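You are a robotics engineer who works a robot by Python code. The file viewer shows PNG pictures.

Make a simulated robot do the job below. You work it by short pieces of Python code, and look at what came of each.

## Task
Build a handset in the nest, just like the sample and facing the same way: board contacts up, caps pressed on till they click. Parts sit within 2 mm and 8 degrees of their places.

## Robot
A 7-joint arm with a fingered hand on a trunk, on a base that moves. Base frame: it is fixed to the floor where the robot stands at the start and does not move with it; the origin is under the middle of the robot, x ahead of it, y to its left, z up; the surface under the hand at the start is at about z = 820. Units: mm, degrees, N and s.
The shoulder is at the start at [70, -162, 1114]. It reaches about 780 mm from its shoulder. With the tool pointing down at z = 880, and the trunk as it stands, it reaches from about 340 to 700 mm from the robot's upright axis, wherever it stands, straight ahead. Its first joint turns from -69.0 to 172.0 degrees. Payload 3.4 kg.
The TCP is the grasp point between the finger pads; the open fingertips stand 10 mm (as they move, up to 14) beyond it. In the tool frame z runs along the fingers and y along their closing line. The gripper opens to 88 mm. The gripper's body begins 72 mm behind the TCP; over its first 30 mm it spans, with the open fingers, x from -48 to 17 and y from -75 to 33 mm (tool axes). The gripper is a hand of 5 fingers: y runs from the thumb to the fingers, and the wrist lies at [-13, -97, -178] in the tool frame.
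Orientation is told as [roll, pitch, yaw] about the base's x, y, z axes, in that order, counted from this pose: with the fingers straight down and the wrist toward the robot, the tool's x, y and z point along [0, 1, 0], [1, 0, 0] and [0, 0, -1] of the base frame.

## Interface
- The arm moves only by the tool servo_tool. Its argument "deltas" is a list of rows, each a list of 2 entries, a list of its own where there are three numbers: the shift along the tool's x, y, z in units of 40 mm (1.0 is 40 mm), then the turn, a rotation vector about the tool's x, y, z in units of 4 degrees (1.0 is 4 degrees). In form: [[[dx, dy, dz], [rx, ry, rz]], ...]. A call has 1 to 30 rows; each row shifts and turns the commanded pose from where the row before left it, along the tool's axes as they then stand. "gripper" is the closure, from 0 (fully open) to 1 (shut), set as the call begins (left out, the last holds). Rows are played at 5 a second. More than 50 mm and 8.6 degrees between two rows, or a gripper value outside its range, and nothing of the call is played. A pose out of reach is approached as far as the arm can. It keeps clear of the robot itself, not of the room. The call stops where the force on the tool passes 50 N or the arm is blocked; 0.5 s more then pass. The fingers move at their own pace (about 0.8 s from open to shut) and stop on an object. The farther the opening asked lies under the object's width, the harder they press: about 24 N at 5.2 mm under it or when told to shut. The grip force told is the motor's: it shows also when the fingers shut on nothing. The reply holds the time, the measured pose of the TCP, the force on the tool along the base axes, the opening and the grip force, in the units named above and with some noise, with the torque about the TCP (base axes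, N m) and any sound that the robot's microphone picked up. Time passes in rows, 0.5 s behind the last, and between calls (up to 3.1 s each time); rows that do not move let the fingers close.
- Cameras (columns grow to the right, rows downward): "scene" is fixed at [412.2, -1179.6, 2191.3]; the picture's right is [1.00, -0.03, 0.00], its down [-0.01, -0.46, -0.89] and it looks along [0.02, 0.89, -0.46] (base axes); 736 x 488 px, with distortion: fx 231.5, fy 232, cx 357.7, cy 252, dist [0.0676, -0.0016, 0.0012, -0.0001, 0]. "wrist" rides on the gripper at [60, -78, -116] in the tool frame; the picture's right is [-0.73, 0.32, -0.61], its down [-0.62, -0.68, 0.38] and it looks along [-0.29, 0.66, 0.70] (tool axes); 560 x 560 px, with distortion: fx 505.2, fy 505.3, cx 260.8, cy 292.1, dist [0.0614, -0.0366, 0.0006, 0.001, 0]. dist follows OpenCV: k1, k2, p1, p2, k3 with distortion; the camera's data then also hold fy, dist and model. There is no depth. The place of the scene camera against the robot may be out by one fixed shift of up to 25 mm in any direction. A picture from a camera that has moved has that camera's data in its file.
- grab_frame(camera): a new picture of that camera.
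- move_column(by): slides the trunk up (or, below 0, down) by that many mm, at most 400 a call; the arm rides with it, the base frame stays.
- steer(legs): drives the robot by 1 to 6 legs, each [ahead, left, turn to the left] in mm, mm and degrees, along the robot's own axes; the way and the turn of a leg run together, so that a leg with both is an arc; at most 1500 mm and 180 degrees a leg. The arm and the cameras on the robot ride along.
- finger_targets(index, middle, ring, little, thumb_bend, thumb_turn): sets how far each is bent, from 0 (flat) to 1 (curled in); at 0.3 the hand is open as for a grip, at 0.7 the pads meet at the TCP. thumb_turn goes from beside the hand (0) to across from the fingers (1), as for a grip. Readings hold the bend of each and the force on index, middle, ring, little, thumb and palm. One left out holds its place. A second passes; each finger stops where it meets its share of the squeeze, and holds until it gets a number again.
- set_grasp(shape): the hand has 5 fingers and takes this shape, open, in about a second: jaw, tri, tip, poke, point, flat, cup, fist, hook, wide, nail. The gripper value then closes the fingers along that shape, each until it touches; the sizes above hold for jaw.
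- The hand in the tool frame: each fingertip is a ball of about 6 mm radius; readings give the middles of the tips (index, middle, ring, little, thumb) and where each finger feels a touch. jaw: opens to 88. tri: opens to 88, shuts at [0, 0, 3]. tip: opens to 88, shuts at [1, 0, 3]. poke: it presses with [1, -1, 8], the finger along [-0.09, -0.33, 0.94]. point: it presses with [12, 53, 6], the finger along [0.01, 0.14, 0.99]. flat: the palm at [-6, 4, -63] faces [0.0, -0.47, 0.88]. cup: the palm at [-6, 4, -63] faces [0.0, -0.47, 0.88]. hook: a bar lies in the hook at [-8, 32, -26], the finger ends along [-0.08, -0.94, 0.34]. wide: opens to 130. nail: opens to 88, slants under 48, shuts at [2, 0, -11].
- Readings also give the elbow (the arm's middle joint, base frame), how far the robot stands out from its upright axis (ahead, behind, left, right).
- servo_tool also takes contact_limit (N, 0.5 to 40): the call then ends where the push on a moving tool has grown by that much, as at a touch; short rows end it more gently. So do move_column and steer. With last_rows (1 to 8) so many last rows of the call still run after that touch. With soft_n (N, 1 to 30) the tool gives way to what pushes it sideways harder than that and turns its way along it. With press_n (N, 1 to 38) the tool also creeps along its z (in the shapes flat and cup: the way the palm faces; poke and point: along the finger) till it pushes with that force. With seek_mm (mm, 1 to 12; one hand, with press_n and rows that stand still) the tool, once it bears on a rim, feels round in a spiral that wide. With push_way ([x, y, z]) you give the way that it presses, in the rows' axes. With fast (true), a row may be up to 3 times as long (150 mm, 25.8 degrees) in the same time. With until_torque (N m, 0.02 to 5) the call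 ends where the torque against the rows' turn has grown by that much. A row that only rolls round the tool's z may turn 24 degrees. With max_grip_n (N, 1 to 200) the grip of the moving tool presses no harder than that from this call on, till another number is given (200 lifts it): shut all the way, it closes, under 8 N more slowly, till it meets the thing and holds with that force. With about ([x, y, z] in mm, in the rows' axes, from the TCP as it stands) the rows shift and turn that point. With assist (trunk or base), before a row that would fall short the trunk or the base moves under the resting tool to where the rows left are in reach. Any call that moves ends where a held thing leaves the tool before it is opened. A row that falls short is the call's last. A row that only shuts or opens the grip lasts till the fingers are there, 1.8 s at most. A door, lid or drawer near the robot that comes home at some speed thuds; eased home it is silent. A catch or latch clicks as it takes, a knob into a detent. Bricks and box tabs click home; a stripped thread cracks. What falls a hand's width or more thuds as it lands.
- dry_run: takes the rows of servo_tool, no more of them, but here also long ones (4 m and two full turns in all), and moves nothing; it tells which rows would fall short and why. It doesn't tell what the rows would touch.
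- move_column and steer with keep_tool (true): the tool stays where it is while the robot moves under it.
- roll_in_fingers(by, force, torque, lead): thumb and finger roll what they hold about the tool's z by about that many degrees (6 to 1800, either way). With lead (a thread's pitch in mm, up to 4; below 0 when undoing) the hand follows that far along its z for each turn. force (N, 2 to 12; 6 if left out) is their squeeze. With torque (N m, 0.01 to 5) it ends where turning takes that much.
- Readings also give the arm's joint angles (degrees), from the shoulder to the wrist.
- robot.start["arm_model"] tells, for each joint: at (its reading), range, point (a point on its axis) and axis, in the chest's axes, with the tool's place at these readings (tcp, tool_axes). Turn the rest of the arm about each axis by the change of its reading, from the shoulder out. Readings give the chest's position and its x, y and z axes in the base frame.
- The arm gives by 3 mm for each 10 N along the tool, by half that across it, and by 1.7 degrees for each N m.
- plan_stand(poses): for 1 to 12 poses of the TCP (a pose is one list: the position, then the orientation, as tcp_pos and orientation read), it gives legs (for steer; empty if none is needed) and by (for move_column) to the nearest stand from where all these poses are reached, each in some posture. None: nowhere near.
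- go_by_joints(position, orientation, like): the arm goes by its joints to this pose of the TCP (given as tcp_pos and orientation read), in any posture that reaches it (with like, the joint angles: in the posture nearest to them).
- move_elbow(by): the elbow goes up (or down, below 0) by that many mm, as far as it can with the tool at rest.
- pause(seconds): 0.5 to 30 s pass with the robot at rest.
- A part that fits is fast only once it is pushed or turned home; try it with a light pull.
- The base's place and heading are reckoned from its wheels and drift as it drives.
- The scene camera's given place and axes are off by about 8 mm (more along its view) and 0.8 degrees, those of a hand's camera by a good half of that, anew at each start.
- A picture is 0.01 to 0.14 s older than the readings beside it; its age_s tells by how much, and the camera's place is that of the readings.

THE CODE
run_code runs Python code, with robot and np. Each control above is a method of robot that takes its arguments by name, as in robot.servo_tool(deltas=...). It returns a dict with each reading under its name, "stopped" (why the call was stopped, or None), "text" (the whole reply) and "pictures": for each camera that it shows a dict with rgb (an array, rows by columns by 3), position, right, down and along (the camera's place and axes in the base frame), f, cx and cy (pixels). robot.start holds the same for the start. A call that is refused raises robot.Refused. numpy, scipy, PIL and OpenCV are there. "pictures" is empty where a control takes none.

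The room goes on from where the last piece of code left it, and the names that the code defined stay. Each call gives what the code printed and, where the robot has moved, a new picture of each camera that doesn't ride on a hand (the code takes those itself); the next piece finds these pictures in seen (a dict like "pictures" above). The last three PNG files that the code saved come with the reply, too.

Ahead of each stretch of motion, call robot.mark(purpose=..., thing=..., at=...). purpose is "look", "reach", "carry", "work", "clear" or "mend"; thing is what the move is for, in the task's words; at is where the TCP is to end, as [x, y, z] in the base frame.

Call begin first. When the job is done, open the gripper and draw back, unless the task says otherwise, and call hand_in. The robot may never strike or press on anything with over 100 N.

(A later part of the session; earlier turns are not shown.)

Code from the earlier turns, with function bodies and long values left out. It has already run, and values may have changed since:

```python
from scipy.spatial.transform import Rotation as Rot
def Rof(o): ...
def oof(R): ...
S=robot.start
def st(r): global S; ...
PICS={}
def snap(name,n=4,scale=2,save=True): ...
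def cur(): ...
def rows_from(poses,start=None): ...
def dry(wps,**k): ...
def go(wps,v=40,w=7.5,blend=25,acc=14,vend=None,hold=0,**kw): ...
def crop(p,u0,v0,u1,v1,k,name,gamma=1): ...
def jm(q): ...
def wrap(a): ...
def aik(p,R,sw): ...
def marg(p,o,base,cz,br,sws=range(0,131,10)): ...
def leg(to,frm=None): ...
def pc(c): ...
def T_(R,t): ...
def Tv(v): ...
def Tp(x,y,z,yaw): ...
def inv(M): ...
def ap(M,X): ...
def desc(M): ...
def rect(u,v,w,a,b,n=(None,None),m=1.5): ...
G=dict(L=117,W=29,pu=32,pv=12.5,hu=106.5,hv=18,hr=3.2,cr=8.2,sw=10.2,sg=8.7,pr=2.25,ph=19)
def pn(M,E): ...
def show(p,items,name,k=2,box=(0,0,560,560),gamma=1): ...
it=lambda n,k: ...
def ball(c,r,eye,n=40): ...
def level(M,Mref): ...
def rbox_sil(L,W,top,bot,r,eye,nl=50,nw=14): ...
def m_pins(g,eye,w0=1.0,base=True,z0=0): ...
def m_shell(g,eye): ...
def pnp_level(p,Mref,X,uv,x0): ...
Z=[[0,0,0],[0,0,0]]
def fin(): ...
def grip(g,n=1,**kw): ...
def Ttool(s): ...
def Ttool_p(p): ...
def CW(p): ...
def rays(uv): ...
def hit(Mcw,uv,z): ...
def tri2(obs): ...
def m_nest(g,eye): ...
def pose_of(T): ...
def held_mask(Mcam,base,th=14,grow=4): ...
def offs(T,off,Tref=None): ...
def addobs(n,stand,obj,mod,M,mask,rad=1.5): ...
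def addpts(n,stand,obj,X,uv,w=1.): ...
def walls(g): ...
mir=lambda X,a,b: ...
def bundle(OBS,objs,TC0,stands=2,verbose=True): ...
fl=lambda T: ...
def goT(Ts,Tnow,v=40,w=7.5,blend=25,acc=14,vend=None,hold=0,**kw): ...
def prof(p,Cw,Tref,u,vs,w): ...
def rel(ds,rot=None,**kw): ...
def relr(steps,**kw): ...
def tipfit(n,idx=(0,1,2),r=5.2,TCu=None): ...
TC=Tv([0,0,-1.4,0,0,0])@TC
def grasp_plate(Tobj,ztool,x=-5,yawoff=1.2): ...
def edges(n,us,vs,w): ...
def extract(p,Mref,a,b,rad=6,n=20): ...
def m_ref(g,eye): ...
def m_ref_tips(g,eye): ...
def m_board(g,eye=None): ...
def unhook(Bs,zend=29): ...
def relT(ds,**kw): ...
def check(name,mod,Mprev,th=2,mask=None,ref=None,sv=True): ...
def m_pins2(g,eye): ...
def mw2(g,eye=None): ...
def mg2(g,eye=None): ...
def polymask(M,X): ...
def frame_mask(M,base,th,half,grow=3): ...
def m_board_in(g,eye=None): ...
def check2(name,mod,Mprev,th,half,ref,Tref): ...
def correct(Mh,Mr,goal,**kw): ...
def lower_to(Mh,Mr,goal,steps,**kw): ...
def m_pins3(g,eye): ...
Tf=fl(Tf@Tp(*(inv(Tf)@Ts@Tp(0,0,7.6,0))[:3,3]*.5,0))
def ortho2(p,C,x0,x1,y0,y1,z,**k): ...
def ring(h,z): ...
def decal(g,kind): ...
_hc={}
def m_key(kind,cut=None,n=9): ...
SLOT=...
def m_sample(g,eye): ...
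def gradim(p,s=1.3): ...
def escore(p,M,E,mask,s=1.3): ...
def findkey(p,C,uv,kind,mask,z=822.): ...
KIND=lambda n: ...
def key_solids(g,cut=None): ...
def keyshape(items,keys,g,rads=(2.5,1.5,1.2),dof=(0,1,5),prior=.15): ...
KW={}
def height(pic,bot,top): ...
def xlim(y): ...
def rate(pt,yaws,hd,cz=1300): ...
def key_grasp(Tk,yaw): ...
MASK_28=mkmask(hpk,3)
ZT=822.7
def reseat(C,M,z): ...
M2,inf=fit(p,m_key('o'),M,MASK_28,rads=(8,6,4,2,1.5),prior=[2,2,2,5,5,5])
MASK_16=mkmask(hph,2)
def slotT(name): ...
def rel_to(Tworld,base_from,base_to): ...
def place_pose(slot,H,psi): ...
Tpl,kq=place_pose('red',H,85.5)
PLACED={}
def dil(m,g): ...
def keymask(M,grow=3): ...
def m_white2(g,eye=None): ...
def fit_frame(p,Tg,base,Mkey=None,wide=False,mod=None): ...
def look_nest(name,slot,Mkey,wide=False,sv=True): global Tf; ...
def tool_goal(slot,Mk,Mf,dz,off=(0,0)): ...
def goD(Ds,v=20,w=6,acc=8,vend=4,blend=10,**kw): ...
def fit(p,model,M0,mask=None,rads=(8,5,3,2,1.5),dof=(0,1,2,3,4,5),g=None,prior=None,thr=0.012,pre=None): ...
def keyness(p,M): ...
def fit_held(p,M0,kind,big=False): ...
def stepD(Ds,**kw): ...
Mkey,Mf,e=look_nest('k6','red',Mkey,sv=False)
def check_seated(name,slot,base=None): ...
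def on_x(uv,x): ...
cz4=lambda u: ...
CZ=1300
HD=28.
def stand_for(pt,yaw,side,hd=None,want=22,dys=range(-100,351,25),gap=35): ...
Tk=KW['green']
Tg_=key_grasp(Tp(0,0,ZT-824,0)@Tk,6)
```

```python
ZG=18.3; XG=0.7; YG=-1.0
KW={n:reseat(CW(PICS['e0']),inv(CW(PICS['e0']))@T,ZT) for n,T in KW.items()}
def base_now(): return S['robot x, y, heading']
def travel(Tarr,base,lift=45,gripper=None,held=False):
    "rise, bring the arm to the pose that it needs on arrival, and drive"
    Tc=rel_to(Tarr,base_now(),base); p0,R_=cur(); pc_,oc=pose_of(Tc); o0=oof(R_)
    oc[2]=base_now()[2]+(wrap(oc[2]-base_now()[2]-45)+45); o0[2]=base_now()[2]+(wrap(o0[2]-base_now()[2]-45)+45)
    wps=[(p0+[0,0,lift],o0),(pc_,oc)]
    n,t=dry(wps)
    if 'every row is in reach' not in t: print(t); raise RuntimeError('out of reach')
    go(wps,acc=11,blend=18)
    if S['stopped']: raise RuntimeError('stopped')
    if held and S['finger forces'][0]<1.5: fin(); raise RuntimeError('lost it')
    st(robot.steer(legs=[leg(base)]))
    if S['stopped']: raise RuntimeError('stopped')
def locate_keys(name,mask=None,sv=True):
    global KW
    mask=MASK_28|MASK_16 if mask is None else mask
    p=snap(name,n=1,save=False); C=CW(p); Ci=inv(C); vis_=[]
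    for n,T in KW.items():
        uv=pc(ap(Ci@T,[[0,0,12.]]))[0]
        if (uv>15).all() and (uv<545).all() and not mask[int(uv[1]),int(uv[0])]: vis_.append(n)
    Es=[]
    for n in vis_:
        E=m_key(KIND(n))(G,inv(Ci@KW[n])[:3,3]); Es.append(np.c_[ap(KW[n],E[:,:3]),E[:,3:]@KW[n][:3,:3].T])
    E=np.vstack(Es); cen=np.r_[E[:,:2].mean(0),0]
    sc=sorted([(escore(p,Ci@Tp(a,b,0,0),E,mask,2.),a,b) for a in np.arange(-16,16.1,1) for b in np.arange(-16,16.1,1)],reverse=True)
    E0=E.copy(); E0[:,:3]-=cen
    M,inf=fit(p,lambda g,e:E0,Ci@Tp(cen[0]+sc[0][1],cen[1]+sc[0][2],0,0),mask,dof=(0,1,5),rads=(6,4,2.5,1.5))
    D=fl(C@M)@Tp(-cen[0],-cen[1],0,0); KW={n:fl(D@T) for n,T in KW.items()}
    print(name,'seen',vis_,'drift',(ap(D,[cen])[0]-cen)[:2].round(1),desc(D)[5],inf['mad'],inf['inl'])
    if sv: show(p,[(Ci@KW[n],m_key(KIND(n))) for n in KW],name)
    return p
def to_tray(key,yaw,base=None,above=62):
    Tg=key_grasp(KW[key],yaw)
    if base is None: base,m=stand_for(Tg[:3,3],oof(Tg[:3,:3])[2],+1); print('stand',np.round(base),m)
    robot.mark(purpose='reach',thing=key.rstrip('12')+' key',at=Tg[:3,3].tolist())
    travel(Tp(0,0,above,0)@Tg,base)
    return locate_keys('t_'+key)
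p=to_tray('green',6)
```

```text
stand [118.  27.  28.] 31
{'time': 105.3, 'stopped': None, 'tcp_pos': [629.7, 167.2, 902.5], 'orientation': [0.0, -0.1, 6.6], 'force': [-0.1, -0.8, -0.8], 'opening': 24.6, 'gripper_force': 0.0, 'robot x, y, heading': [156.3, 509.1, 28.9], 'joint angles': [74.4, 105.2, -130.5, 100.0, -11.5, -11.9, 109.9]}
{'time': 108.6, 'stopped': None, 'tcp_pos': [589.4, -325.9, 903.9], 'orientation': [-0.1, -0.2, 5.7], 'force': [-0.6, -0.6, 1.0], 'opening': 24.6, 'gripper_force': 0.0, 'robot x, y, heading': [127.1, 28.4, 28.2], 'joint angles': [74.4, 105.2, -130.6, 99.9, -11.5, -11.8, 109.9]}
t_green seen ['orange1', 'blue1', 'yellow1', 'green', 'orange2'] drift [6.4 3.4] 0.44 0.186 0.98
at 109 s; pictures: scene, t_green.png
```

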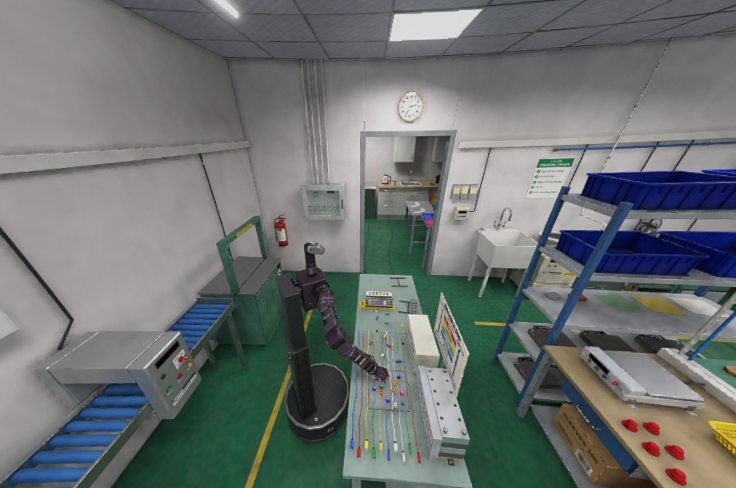

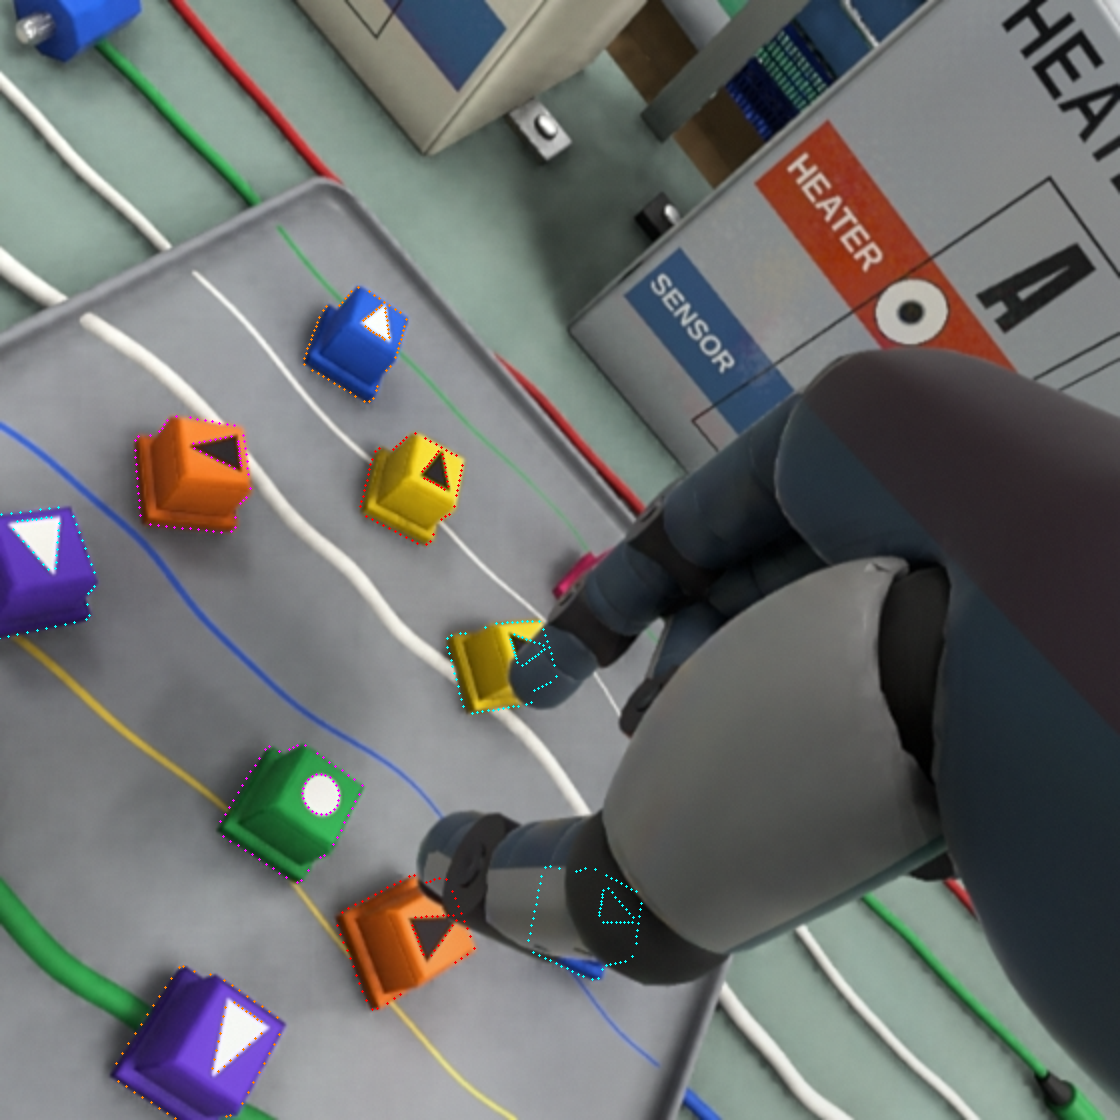

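```python
def pick(key,yaw,p,g=0.69):
    global Mkey
    C=CW(p); kind=KIND(key); mask=MASK_28|MASK_16
    M,inf=fit(p,m_key(kind),inv(C)@KW[key],mask,dof=(0,1,5),rads=(3,2,1.5),prior=[1,1,1,1,1,1.5]); Tk=fl(C@M); print(key,desc(Tk),inf['mad'],inf['inl'],inf['n'])
    assert inf['inl']>.7
    Tg=key_grasp(Tk,yaw)
    goT([Tp(0,0,30,0)@Tg,Tg],Ttool_p(p),v=20,acc=8,vend=4,blend=12,gripper=g)
    if S['stopped']: raise RuntimeError('stopped')
    for k in range(2):
        p=snap('g_'+key,n=1,save=False); C=CW(p)
        M,inf=fit(p,m_key(kind),inv(C)@Tk,MASK_28,dof=(0,1,2,5),rads=(7,4,2,1.5),prior=[2,2,.7,1,1,1]); d=(TC@M)[:3,3]-[XG,YG,ZG]; print('  off',d.round(2),inf['mad'],inf['inl'])
        if abs(d[0])<2.2 and abs(d[1])<2.2 and -2.2<d[2]<1.3: break
        if k or np.abs(d).max()>5: show(p,[(M,m_key(kind))],'g_'+key); raise RuntimeError('not centred')
        relT([d*.8])
    grip(1.0,max_grip_n=5)
    p=snap('h_'+key,n=1,save=False)
    M0=inv(TC)@Tp(0,(YG-.3-(TC@M)[1,3])*.8,0,0)@TC@M
    Mkey,inf=fit_held(p,M0,kind,True); print('  held',desc(TC@Mkey),inf['mad'],inf['inl'],inf['n'],S.get('touch'))
    show(p,[(Mkey,m_key(kind))],'h_'+key,k=3,box=(160,270,360,510),gamma=.7)
    assert S['finger forces'][0]>2 and inf['inl']>.7
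    del KW[key]
def to_nest(slot,psi,base=None,above=50):
    global kq,Mkey
    Tpl,kq=place_pose(slot,TC@Mkey,psi); e=oof(Tpl[:3,:3]); Tpl=T_(Rof([0,0,e[2]]),Tpl[:3,3])
    if base is None: base,m=stand_for(Tpl[:3,3],psi,-1); print('stand',np.round(base),m)
    robot.mark(purpose='carry',thing=slot.rstrip('LR')+' key',at=Tpl[:3,3].tolist())
    travel(Tp(0,0,above,0)@Tpl,base,held=True); fin()
    p=snap('n_'+slot,n=1,save=False); Mkey,_=fit_held(p,Mkey,'o' if SLOT[slot][2] is None else '^',True)
    Mkey,Mf,e=look_nest('n_'+slot,slot,Mkey,True)
    return Mf
pick('green',6,p)
```

```text
green [ 593.54 -319.6   822.7     0.      0.      6.23] 0.105 1.0 72
{'time': 110.3, 'stopped': None, 'tcp_pos': [595.1, -320.5, 842.2], 'orientation': [0.0, -0.1, 6.3], 'force': [0.3, -0.1, -0.1], 'opening': 27.2, 'gripper_force': 0.0, 'robot x, y, heading': [127.1, 28.3, 28.2], 'joint angles': [73.3, 88.2, -147.8, 88.5, -54.5, -23.1, 166.1]}
  off [ 0.71 -0.42  0.05] 0.117 0.98
{'time': 111.9, 'stopped': None, 'tcp_pos': [595.3, -320.4, 842.3], 'orientation': [0.0, -0.1, 6.3], 'force': [0.2, -0.1, 0.1], 'opening': 12.8, 'gripper_force': 5.0, 'robot x, y, heading': [127.1, 28.3, 28.2], 'joint angles': [73.3, 88.2, -147.8, 88.5, -54.4, -23.1, 165.9]}
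tips [[1.6, 10.4, 2.9], [-6.9, -2.7, -43.7], [-21.6, -6.3, -51.0], [-28.8, -6.4, -56.0], [0.1, -15.1, 2.4]] ff [4.3, 0.1, 0.0, 0.0, 4.3, 0.0] tq [-0.01, 0.0, 0.02]
  held [  1.06  -2.43  18.15 179.79  -0.45  88.97] 0.087 1.0 50 [[0.7, 5.8, 3.0], None, None, None, [0.1, -9.4, 2.0]]
at 112 s; pictures: scene, h_green.png
```

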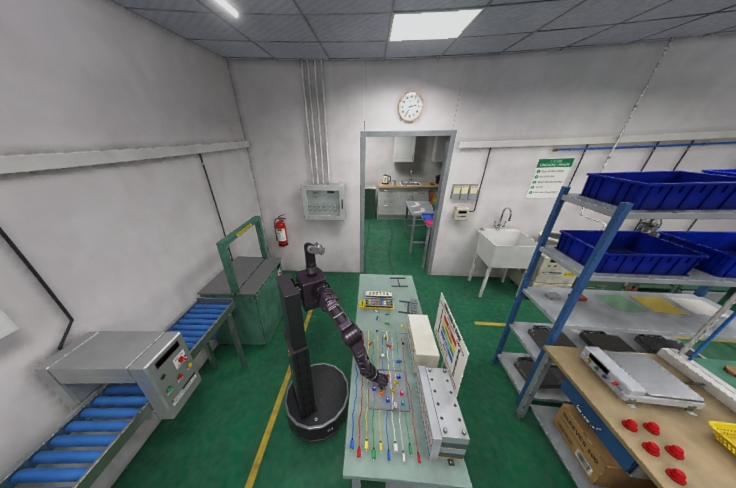

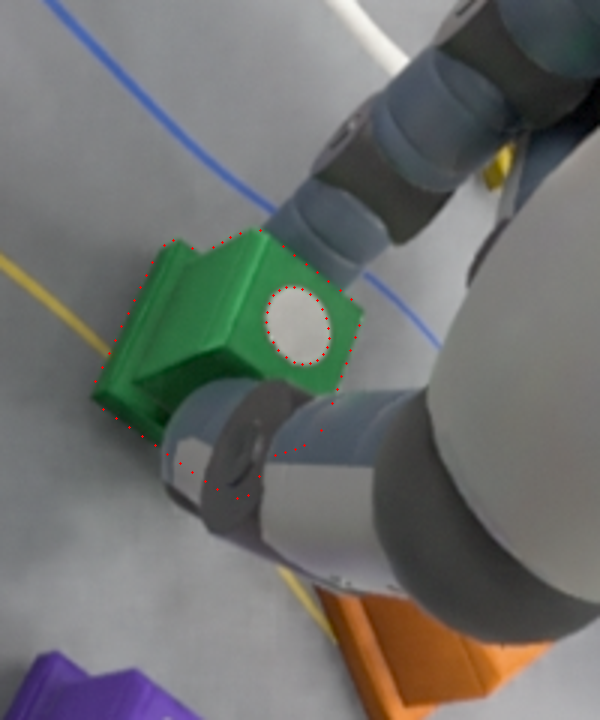

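```python
def marg(p,o,base,cz,br,sws=range(0,131,10)):
    Rb=Rot.from_euler('z',base[2],degrees=True).as_matrix()
    pl=Rb.T@(np.array(p,float)-[base[0],base[1],cz]); Rl=Rb.T@Rof(o); best=(-99,None,None)
    for sw in sws:
        for q in aik(pl,Rl,sw):
            if np.sign(q[5])==br and q[0]>0:
                m=min(jm(q).min(),q[3]-20,abs(q[5])-5)
                if m>best[0]: best=(m,sw,q)
    return best
def stand_for(pt,yaw,side,hd=None,want=20,dys=range(-100,326,25),gap=35):
    hd=HD if hd is None else hd; out=[]
    for dy in dys:
        by=pt[1]+dy; base=[xlim(by)-gap,by,hd]
        m=min(marg([pt[0],pt[1],z],[0,0,yaw],base,CZ,-1,range(40,86,9))[0] for z in (pt[2],pt[2]+65))
        out.append((min(m,want)+side*dy*.008,round(m),base))
    out.sort(key=lambda o:-o[0]); return out[0][2],out[0][1]
Mf=to_nest('green',-4.5)
```

```text
stand [163. 585.  28.] 21
{'time': 115.6, 'stopped': None, 'tcp_pos': [697.7, -18.7, 912.1], 'orientation': [-0.2, 0.0, -4.5], 'force': [0.4, 0.6, -0.1], 'opening': 12.7, 'gripper_force': 5.3, 'robot x, y, heading': [127.1, 28.3, 28.2], 'joint angles': [67.6, 60.5, -104.2, 102.7, 27.1, -62.2, 102.7]}
{'time': 118.6, 'stopped': None, 'tcp_pos': [727.7, 549.6, 912.4], 'orientation': [-0.4, 0.0, -3.7], 'force': [0.6, 0.6, -0.5], 'opening': 12.7, 'gripper_force': 5.3, 'robot x, y, heading': [153.5, 586.0, 28.8], 'joint angles': [67.6, 60.8, -104.2, 102.8, 27.1, -62.0, 102.6]}
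tips [[1.6, 10.4, 2.9], [-7.1, -3.2, -47.8], [-20.9, -4.0, -53.2], [-29.9, -5.0, -59.1], [0.1, -15.1, 2.4]] ff [4.3, 0.0, 0.0, 0.1, 4.4, 0.1] tq [0.0, -0.01, -0.04]
n_green key in tool [  0.87  -2.02  18.57 179.87  -1.18  89.2 ] 0.1 0.98 51 | frame [650.29 529.6  852.42  -0.01  -0.02  -3.64] 0.041 1.0 154
   key in pocket (u,v,z,r,p,y) [-6.33 13.66 47.42 -0.44  1.22  0.69]
at 119 s; pictures: scene, n_green.png
```

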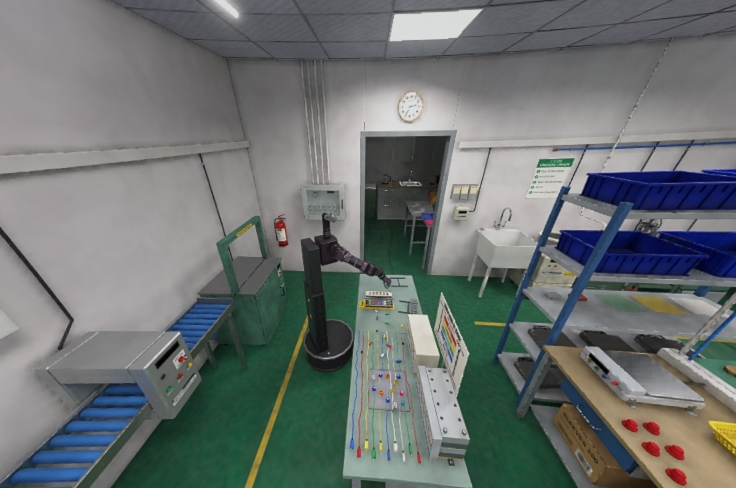

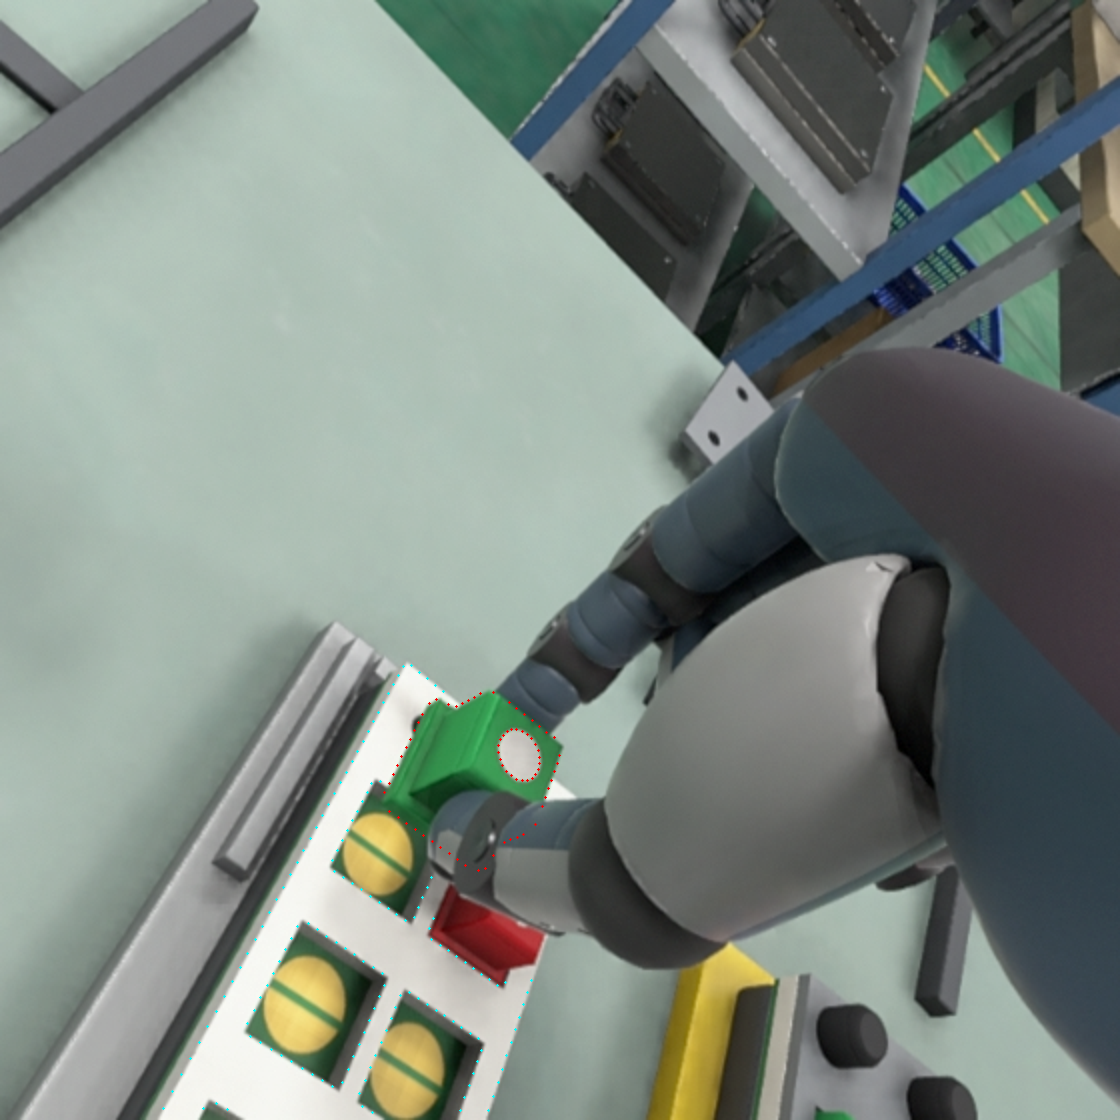

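```python
def shift_goal(slot,Mk,Mf,dz,off=(0,0),gain=1.):
    "pure shift of the tool that puts the key's foot dz above its seat"
    u,v,a=SLOT[slot]; F=TC@Mf; cur_=ap(inv(F)@TC@Mk,[[0,0,2.]])[0]; d=np.array([u+off[0],v+off[1],-6+dz+2])-cur_; d[:2]*=gain
    return T_(np.eye(3),F[:3,:3]@d)
def place(slot,Mf):
    global Mkey
    goD([tool_goal(slot,Mkey,Mf,26),tool_goal(slot,Mkey,Mf,9.8)])
    if S['stopped']: raise RuntimeError('stopped')
    Mkey,Mf,e=look_nest('p_'+slot,slot,Mkey,sv=False)
    assert np.abs(e[:2]).max()<4 and np.abs(e[3:]).max()<3.5
    stepD([shift_goal(slot,Mkey,Mf,dz,gain=.8) for dz in (7.8,6.3,4.8,3.3,1.8)],contact_limit=3); fin()
    Mkey,Mf,e=look_nest('q_'+slot,slot,Mkey)
    return Mf,e
def release(slot,g=0.765):
    robot.mark(purpose='clear',thing=slot.rstrip('LR')+' key',at=S['tcp_pos'])
    dy=np.clip((TC@Mkey)[1,3],-2.5,0)
    st(robot.servo_tool(deltas=[Z,[[0,dy*.8/40,0],[0,0,0]],Z],gripper=g)); fin()
    check_seated('r_'+slot,slot)
Mf,e=place('green',Mf)
if e[2]<3.6 and np.abs(e[:2]).max()<1.3: release('green')
```

```text
{'time': 120.1, 'stopped': None, 'tcp_pos': [733.5, 532.3, 875.0], 'orientation': [-0.1, -1.0, -4.2], 'force': [0.8, 0.2, 0.1], 'opening': 12.7, 'gripper_force': 5.1, 'robot x, y, heading': [153.5, 585.6, 28.8], 'joint angles': [62.0, 59.2, -104.2, 96.4, 21.4, -57.0, 106.4]}
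p_green key in tool [  0.88  -2.08  18.56 179.84  -1.34  89.23] 0.084 0.96 54 | frame [650.56 529.34 852.16  -0.07   0.02  -3.56] 0.055 1.0 141
   key in pocket (u,v,z,r,p,y) [ 0.31 -3.1   9.43 -0.19  0.32  0.14]
{'time': 121.7, 'stopped': None, 'tcp_pos': [732.7, 535.7, 868.1], 'orientation': [-0.1, -1.0, -4.2], 'force': [0.6, -1.2, 1.7], 'opening': 11.2, 'gripper_force': 4.8, 'robot x, y, heading': [153.5, 585.5, 28.8], 'joint angles': [61.1, 58.2, -104.0, 95.3, 20.9, -56.7, 106.9]}
tips [[1.0, 9.3, 3.4], [-6.4, -1.3, -47.8], [-21.0, -3.1, -53.7], [-29.9, -5.0, -59.1], [0.7, -13.0, 1.5]] ff [4.3, 0.1, 0.1, 0.1, 4.0, 0.1] tq [-0.02, -0.02, 0.01]
q_green key in tool [   1.34   -1.23   18.45 -178.52   -1.97   85.95] 0.176 0.72 53 | frame [650.79 529.71 851.83  -0.04   0.02  -3.53] 0.057 1.0 119
   key in pocket (u,v,z,r,p,y) [0.7  0.14 3.59 1.42 0.9  3.37]
{'time': 123.2, 'stopped': None, 'tcp_pos': [730.7, 536.6, 868.1], 'orientation': [-0.2, -1.0, -4.2], 'force': [-0.2, 0.7, 0.6], 'opening': 21.6, 'gripper_force': 0.0, 'robot x, y, heading': [153.5, 585.5, 28.8], 'joint angles': [61.0, 58.1, -103.9, 95.5, 20.8, -57.0, 107.1]}
tips [[0.1, 16.0, 3.1], [-6.9, -2.6, -40.0], [-20.4, -5.8, -47.1], [-29.8, -7.1, -51.7], [0.7, -16.9, 2.4]] ff [0.0, 0.1, 0.0, 0.1, 0.0, 0.0] tq [0.01, -0.01, 0.01]
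green seated: [ 0.07  1.67  1.52  2.84 -0.98 -0.18] 0.292 0.66 38 frame [649.85 529.11 852.15  -0.08   0.06  -3.52] 0.076
at 123 s; pictures: scene, q_green.png, r_green.png
```

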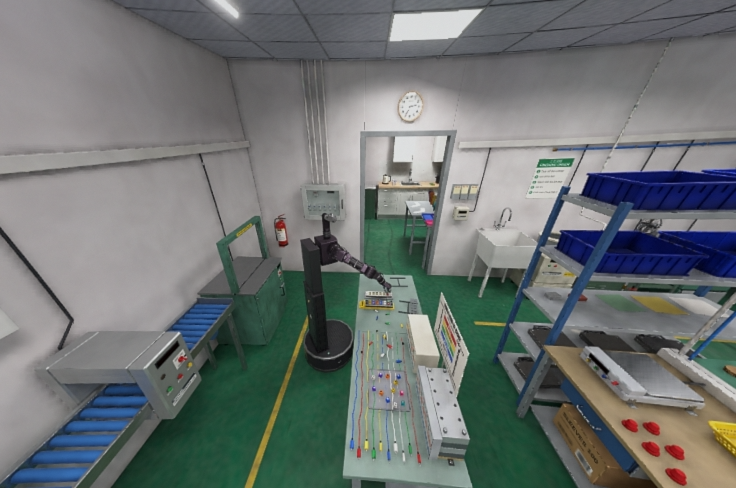

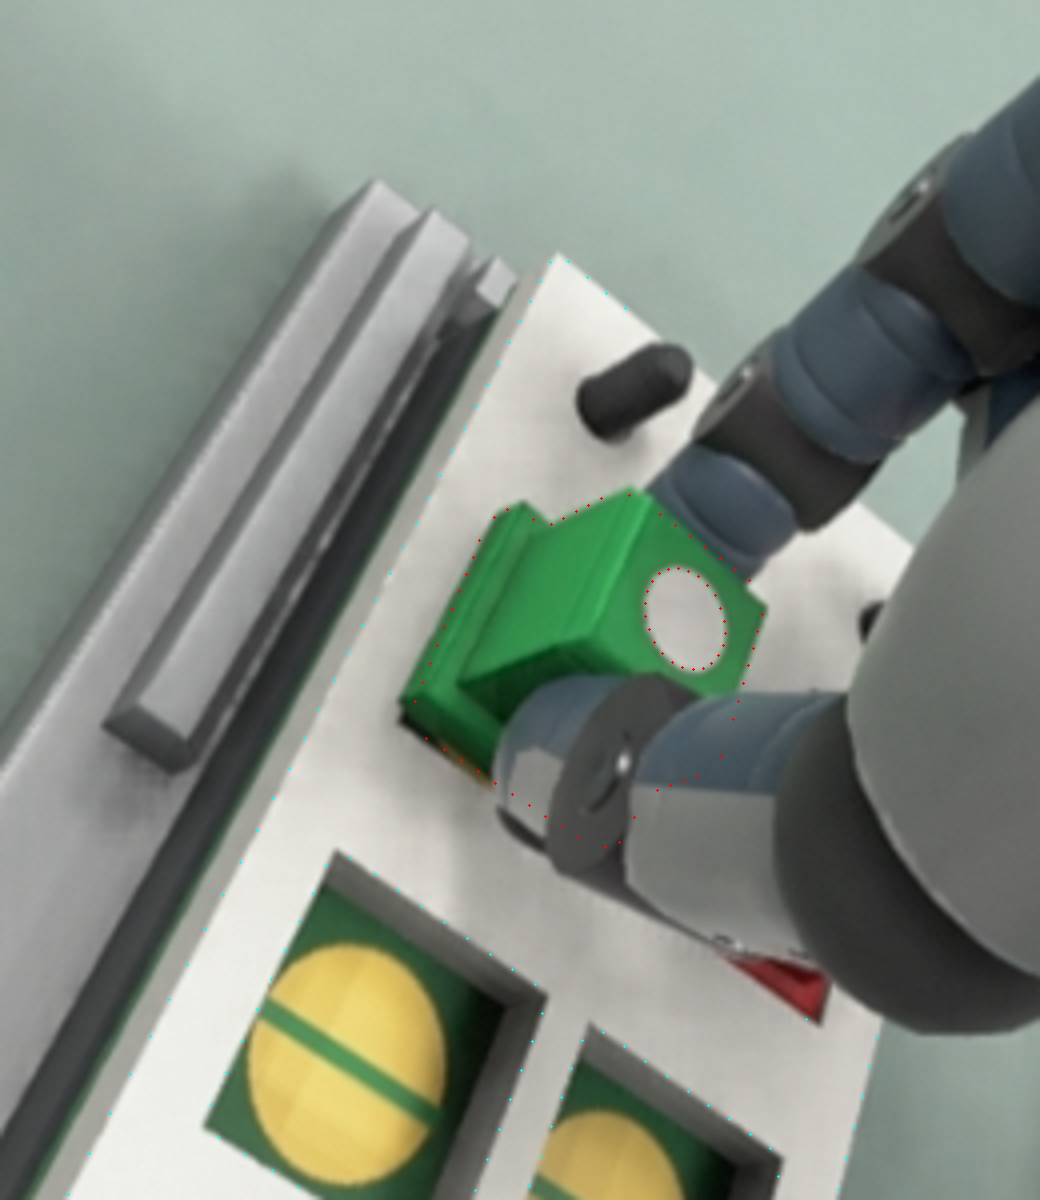

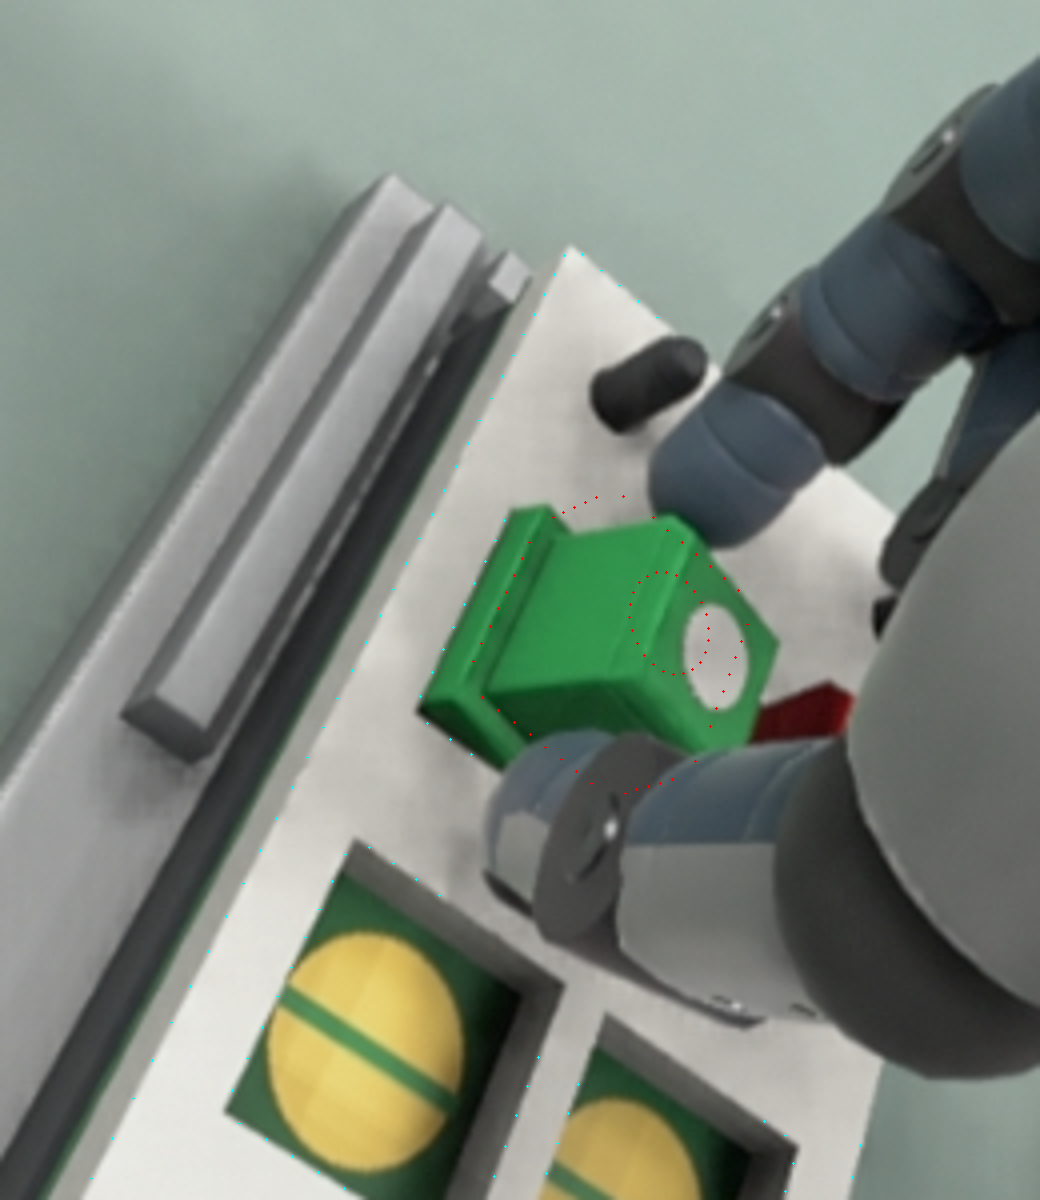

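```python
p=snap('r2',n=1,save=False); C=CW(p); Mf,inf=fit_frame(p,Tf,MASK_28|MASK_16)
Ms_=Mf@Tp(80,12.5,-6,0); sc=[]
for roll in range(6,26,2):
  for dv in np.arange(-1,2.6,.5):
    for dz in np.arange(0,4.1,.5):
      for du in (-.5,0,.5):
        M=Ms_@Tv([du,dv,dz,roll,0,0]); E=m_key('o')(G,inv(Ms_@Tv([0,0,2,roll,0,0]))[:3,3]); sc.append((escore(p,M,E,MASK_16),roll,dv,dz,du))
sc.sort(reverse=True); print(sc[:3]); _,roll,dv,dz,du=sc[0]
Mg_,inf=fit(p,m_key('o'),Ms_@Tv([du,dv,dz,roll,0,0]),MASK_16,rads=(3,2,1.5),prior=[.4,1,1,3,2,2],thr=.006); D=inv(Ms_)@Mg_; print(desc(D),inf['mad'],inf['inl'])
print('flange corners',ap(D,ring(10,1.5)).round(1),ap(D,ring(10,5.35)).round(1),'top',ap(D,ring(8,17.7)).round(1))
print('tool in pocket frame',desc(inv(Ms_)@inv(TC)),'tips',ap(inv(Ms_)@inv(TC),np.array(S['fingertips'])[[0,4]]).round(1))
crop(p,185,335,295,425,10,'c1',.8)
show(p,[(Mg_,m_key('o')),(Mg_,np.vstack([rect(0,0,5.35,10,10),rect(0,0,1.5,10,10)])),(Ms_,rect(0,0,6,10.5,10.5))],'c2',k=10,box=(185,335,295,425),gamma=.8)
```

```text
[(np.float64(0.39439002331542483), 18, np.float64(1.5), np.float64(1.5), 0.5), (np.float64(0.3912357094161817), 16, np.float64(1.0), np.float64(1.5), 0.5), (np.float64(0.38919622678872934), 16, np.float64(1.5), np.float64(2.0), 0)]
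[ 0.11  1.44  1.92 16.63  0.01 -0.3 ] 0.125 0.94
flange corners [[10.2 10.5  6.2]
 [-9.8 10.6  6.2]
 [-9.9 -8.5  0.5]
 [10.1 -8.6  0.5]] [[10.2  9.4  9.9]
 [-9.8  9.5  9.9]
 [-9.9 -9.6  4.2]
 [10.1 -9.7  4.2]] top [[  8.1   4.   21.2]
 [ -7.9   4.1  21.2]
 [ -7.9 -11.2  16.6]
 [  8.1 -11.3  16.6]]
tool in pocket frame [  0.28  -0.49  21.58 178.99   0.05  89.27] tips [[ 16.3  -0.6  18.8]
 [-16.6   0.4  18.9]]
at 123 s; pictures: c1.png, c2.png
```

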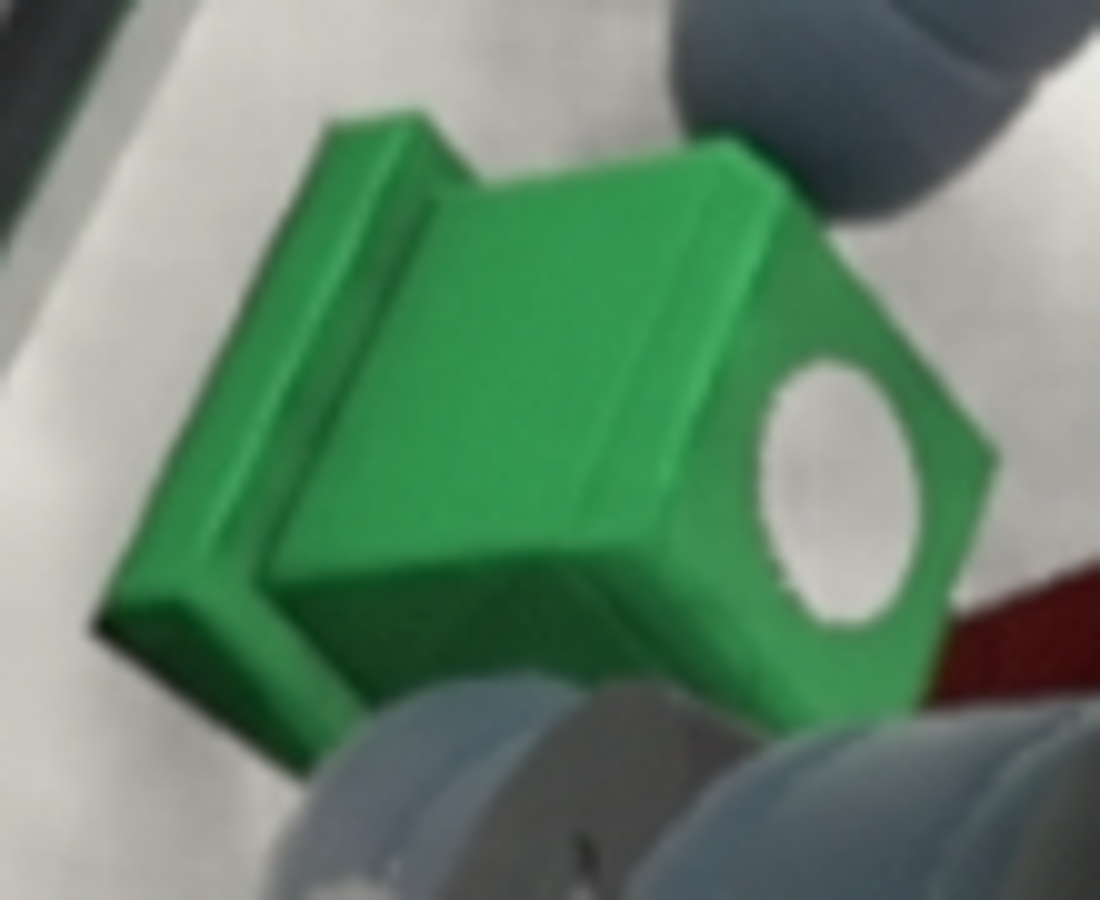

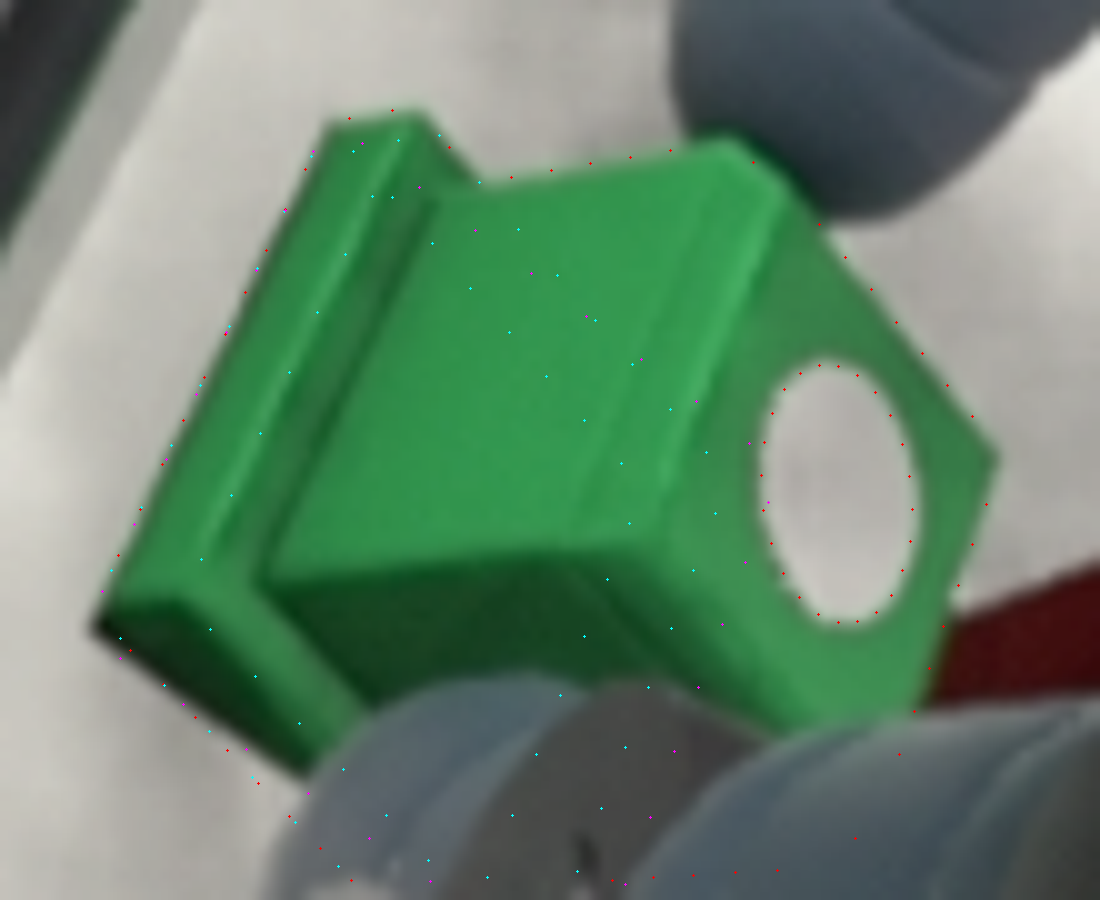

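```python
KB0=1.3; SEAT=-0.85   # true foot of the key model, and the model's height when seated
G.update(kf0=9.9,kz0=1.6); 
def key_solids(g,cut=None):
    if cut is not None: return [np.vstack([ring(g['kb'],cut),ring(g['kb'],g['khb']),ring(g['kt'],g['kh'])])]
    return [np.vstack([ring(g['kf'],1.5),ring(g['kf'],g['kft'])]),np.vstack([ring(g['kb'],g['kft']),ring(g['kb'],g['khb']),ring(g['kt'],g['kh'])])]
_hc.clear()
robot.mark(purpose='mend',thing='green key',at=S['tcp_pos'])
F=TC@Ms_
relT([F[:3,:3]@[0.4,-2.0,-2.6]])
grip(1.0,max_grip_n=4)
def state(name,M0,slot='green'):
    p=snap(name,n=1,save=False); Mf,inf=fit_frame(p,Tf,MASK_28|MASK_16); u,v,a=SLOT[slot]; Ms_=Mf@Tp(u,v,-6,0)
    Mk,inf=fit(p,m_key('o' if a is None else '^'),Ms_@M0,MASK_16,rads=(6,4,3,2,1.5),prior=[.6,1,1,3,2,2],thr=.006); D=inv(Ms_)@Mk
    print(name,desc(D),inf['mad'],inf['inl'],'foot',ap(D,ring(10,1.4)).round(1).tolist(),'tool',desc(inv(Ms_)@inv(TC))[:3])
    show(p,[(Mk,m_key('o' if a is None else '^')),(Ms_,rect(0,0,6,10.5,10.5))],name,k=6,box=(160,300,320,460),gamma=.8); return D,Ms_
D,Ms_=state('r3',D)
```

```text
{'time': 123.8, 'stopped': None, 'tcp_pos': [731.7, 532.5, 864.4], 'orientation': [-0.2, -1.0, -4.2], 'force': [0.5, 0.6, 0.6], 'opening': 21.6, 'gripper_force': 0.1, 'robot x, y, heading': [153.5, 585.5, 28.8], 'joint angles': [60.5, 58.2, -104.0, 95.1, 20.3, -56.4, 107.4]}
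{'time': 125.0, 'stopped': None, 'tcp_pos': [732.1, 532.7, 864.8], 'orientation': [-0.1, -1.0, -4.3], 'force': [0.4, -0.6, 0.2], 'opening': 7.0, 'gripper_force': 4.5, 'robot x, y, heading': [153.5, 585.5, 28.8], 'joint angles': [60.5, 58.2, -103.9, 95.0, 20.3, -56.4, 107.4]}
tips [[1.2, 7.3, 2.7], [-6.5, -2.9, -42.5], [-21.3, -5.8, -50.9], [-29.8, -7.0, -55.1], [0.0, -12.4, 3.0]] ff [2.4, 0.1, 0.1, 0.0, 2.0, 0.0] tq [0.02, -0.02, 0.0]
r3 [-0.48  0.98  1.93 12.86 -1.67  0.47] 0.103 0.94 foot [[9.3, 10.5, 5.8], [-10.7, 10.3, 5.2], [-10.4, -9.2, 0.8], [9.6, -9.0, 1.4]] tool [ 1.11 -3.71 18.49]
at 125 s; pictures: scene, r3.png
```

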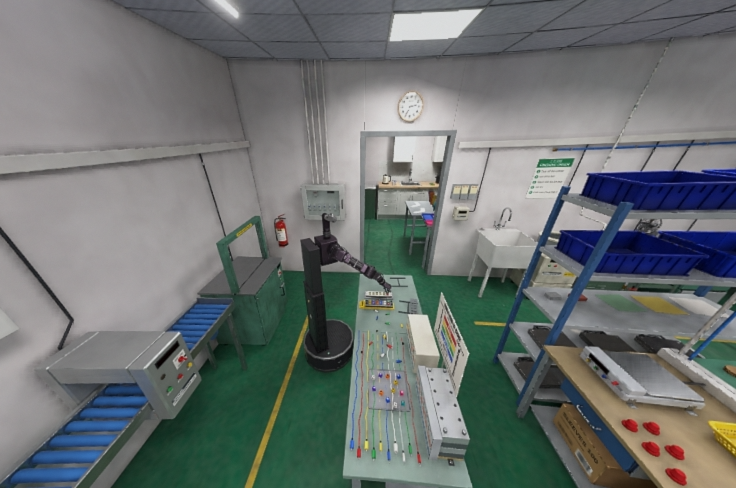

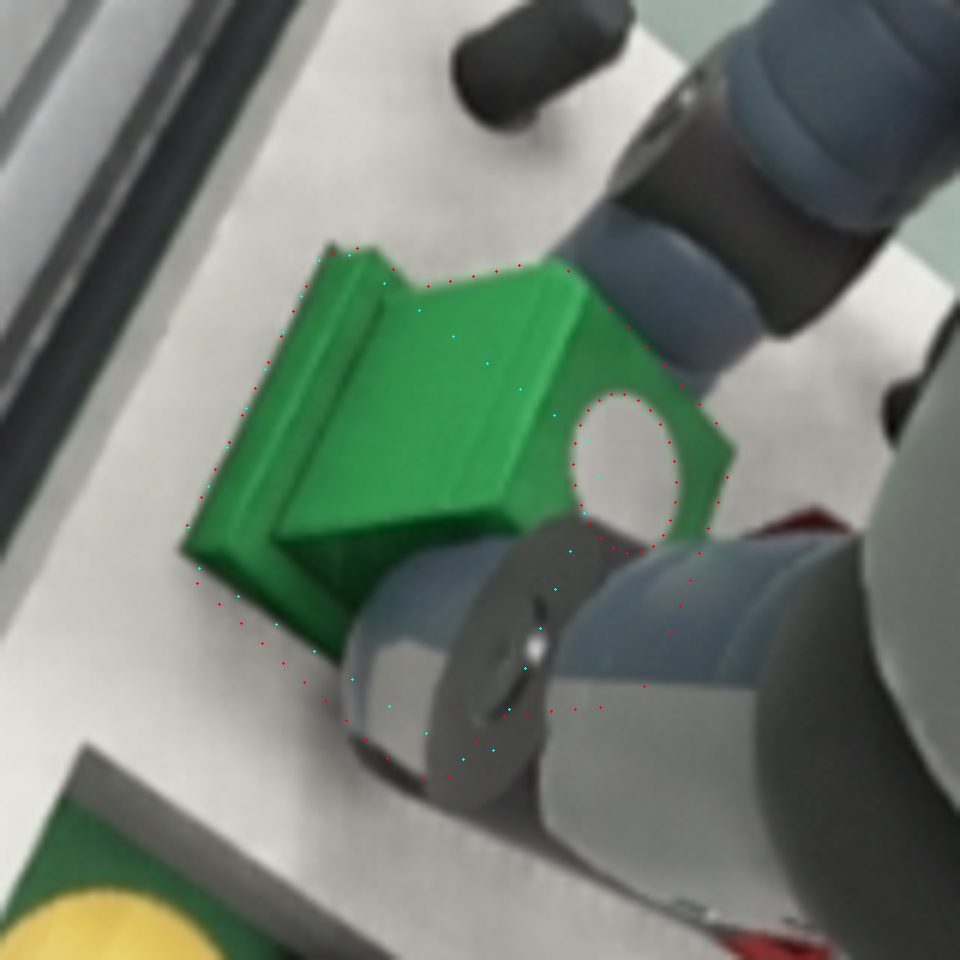

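```python
grip(0.75)
p=snap('r4',n=1,save=False); crop(p,160,300,320,460,6,'c1',.8)
Mf,inf=fit_frame(p,Tf,MASK_28|MASK_16); Ms_=Mf@Tp(80,12.5,-6,0)
def find_tilt(p,Ms_,kind,a=0):
    sc=[]
    for roll,pitch in [(r_,0) for r_ in range(-18,19,3)]+[(0,r_) for r_ in range(-18,19,3) if r_]:
      t=np.radians(max(abs(roll),abs(pitch))); dz=SEAT+10*np.sin(t)*.95
      E=m_key(kind,cut=8)(G,inv(Ms_@Tv([0,0,dz,roll,pitch,0])@Tp(0,0,0,a))[:3,3])
      for du in (-.6,0,.6):
        for dv in (-.6,0,.6):
            V=Tv([du-pitch/12,dv+roll/12,dz,roll,pitch,0]); sc.append((escore(p,Ms_@V@Tp(0,0,0,a),E,MASK_16),V))
    sc.sort(key=lambda s:-s[0]); return sc[0][1]
def check_seated(name,slot,base=None,p=None):
    base=MASK_28 if base is None else base
    p=p or snap(name,n=1,save=False); C=CW(p); kind='o' if SLOT[slot][2] is None else '^'; PLACED[slot]=True
    Mf,inf=fit_frame(p,Tf,base|MASK_16); u,v,a=SLOT[slot]; a=a or 0; Ms_=Mf@Tp(u,v,-6,0)
    M0=Ms_@find_tilt(p,Ms_,kind,a)@Tp(0,0,0,a)
    Mk,ik_=fit(p,m_key(kind,cut=8),M0,MASK_16,rads=(3,2,1.5),prior=[.4,.4,1,2,2,2],thr=.006); d=desc(inv(Ms_)@Mk@Tp(0,0,0,-a)); d[2]-=SEAT
    ok=abs(d[2])<.9 and np.abs(d[3:5]).max()<2.5 and ik_['inl']>.75
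    print(slot,'SEATED' if ok else 'NOT SEATED',d,ik_['mad'],ik_['inl'],ik_['n'],'frame',desc(C@Mf),inf['mad'])
    show(p,[(Mk,m_key(kind,cut=8)),(Mf,inf['E'])],name,k=4,box=(110,250,350,500),gamma=.8); return ok
check_seated('r4','green',p=p)
```

```text
{'time': 126.2, 'stopped': None, 'tcp_pos': [731.8, 532.6, 864.5], 'orientation': [-0.2, -1.0, -4.2], 'force': [0.4, 0.3, 0.4], 'opening': 21.7, 'gripper_force': 0.0, 'robot x, y, heading': [153.5, 585.5, 28.8], 'joint angles': [60.5, 58.2, -104.0, 95.1, 20.3, -56.4, 107.4]}
tips [[0.3, 17.6, 2.7], [-6.5, -2.9, -40.8], [-21.0, -6.0, -47.5], [-29.7, -7.3, -52.3], [0.0, -18.2, 2.1]] ff [0.0, 0.1, 0.1, 0.0, 0.1, 0.1] tq [0.02, -0.02, 0.01]
green SEATED [ 0.01  0.04 -0.27 -0.3   0.02  0.36] 0.079 0.9 48 frame [649.8  529.06 851.9   -0.09   0.04  -3.6 ] 0.072
at 126 s; pictures: scene, c1.png, r4.png
```

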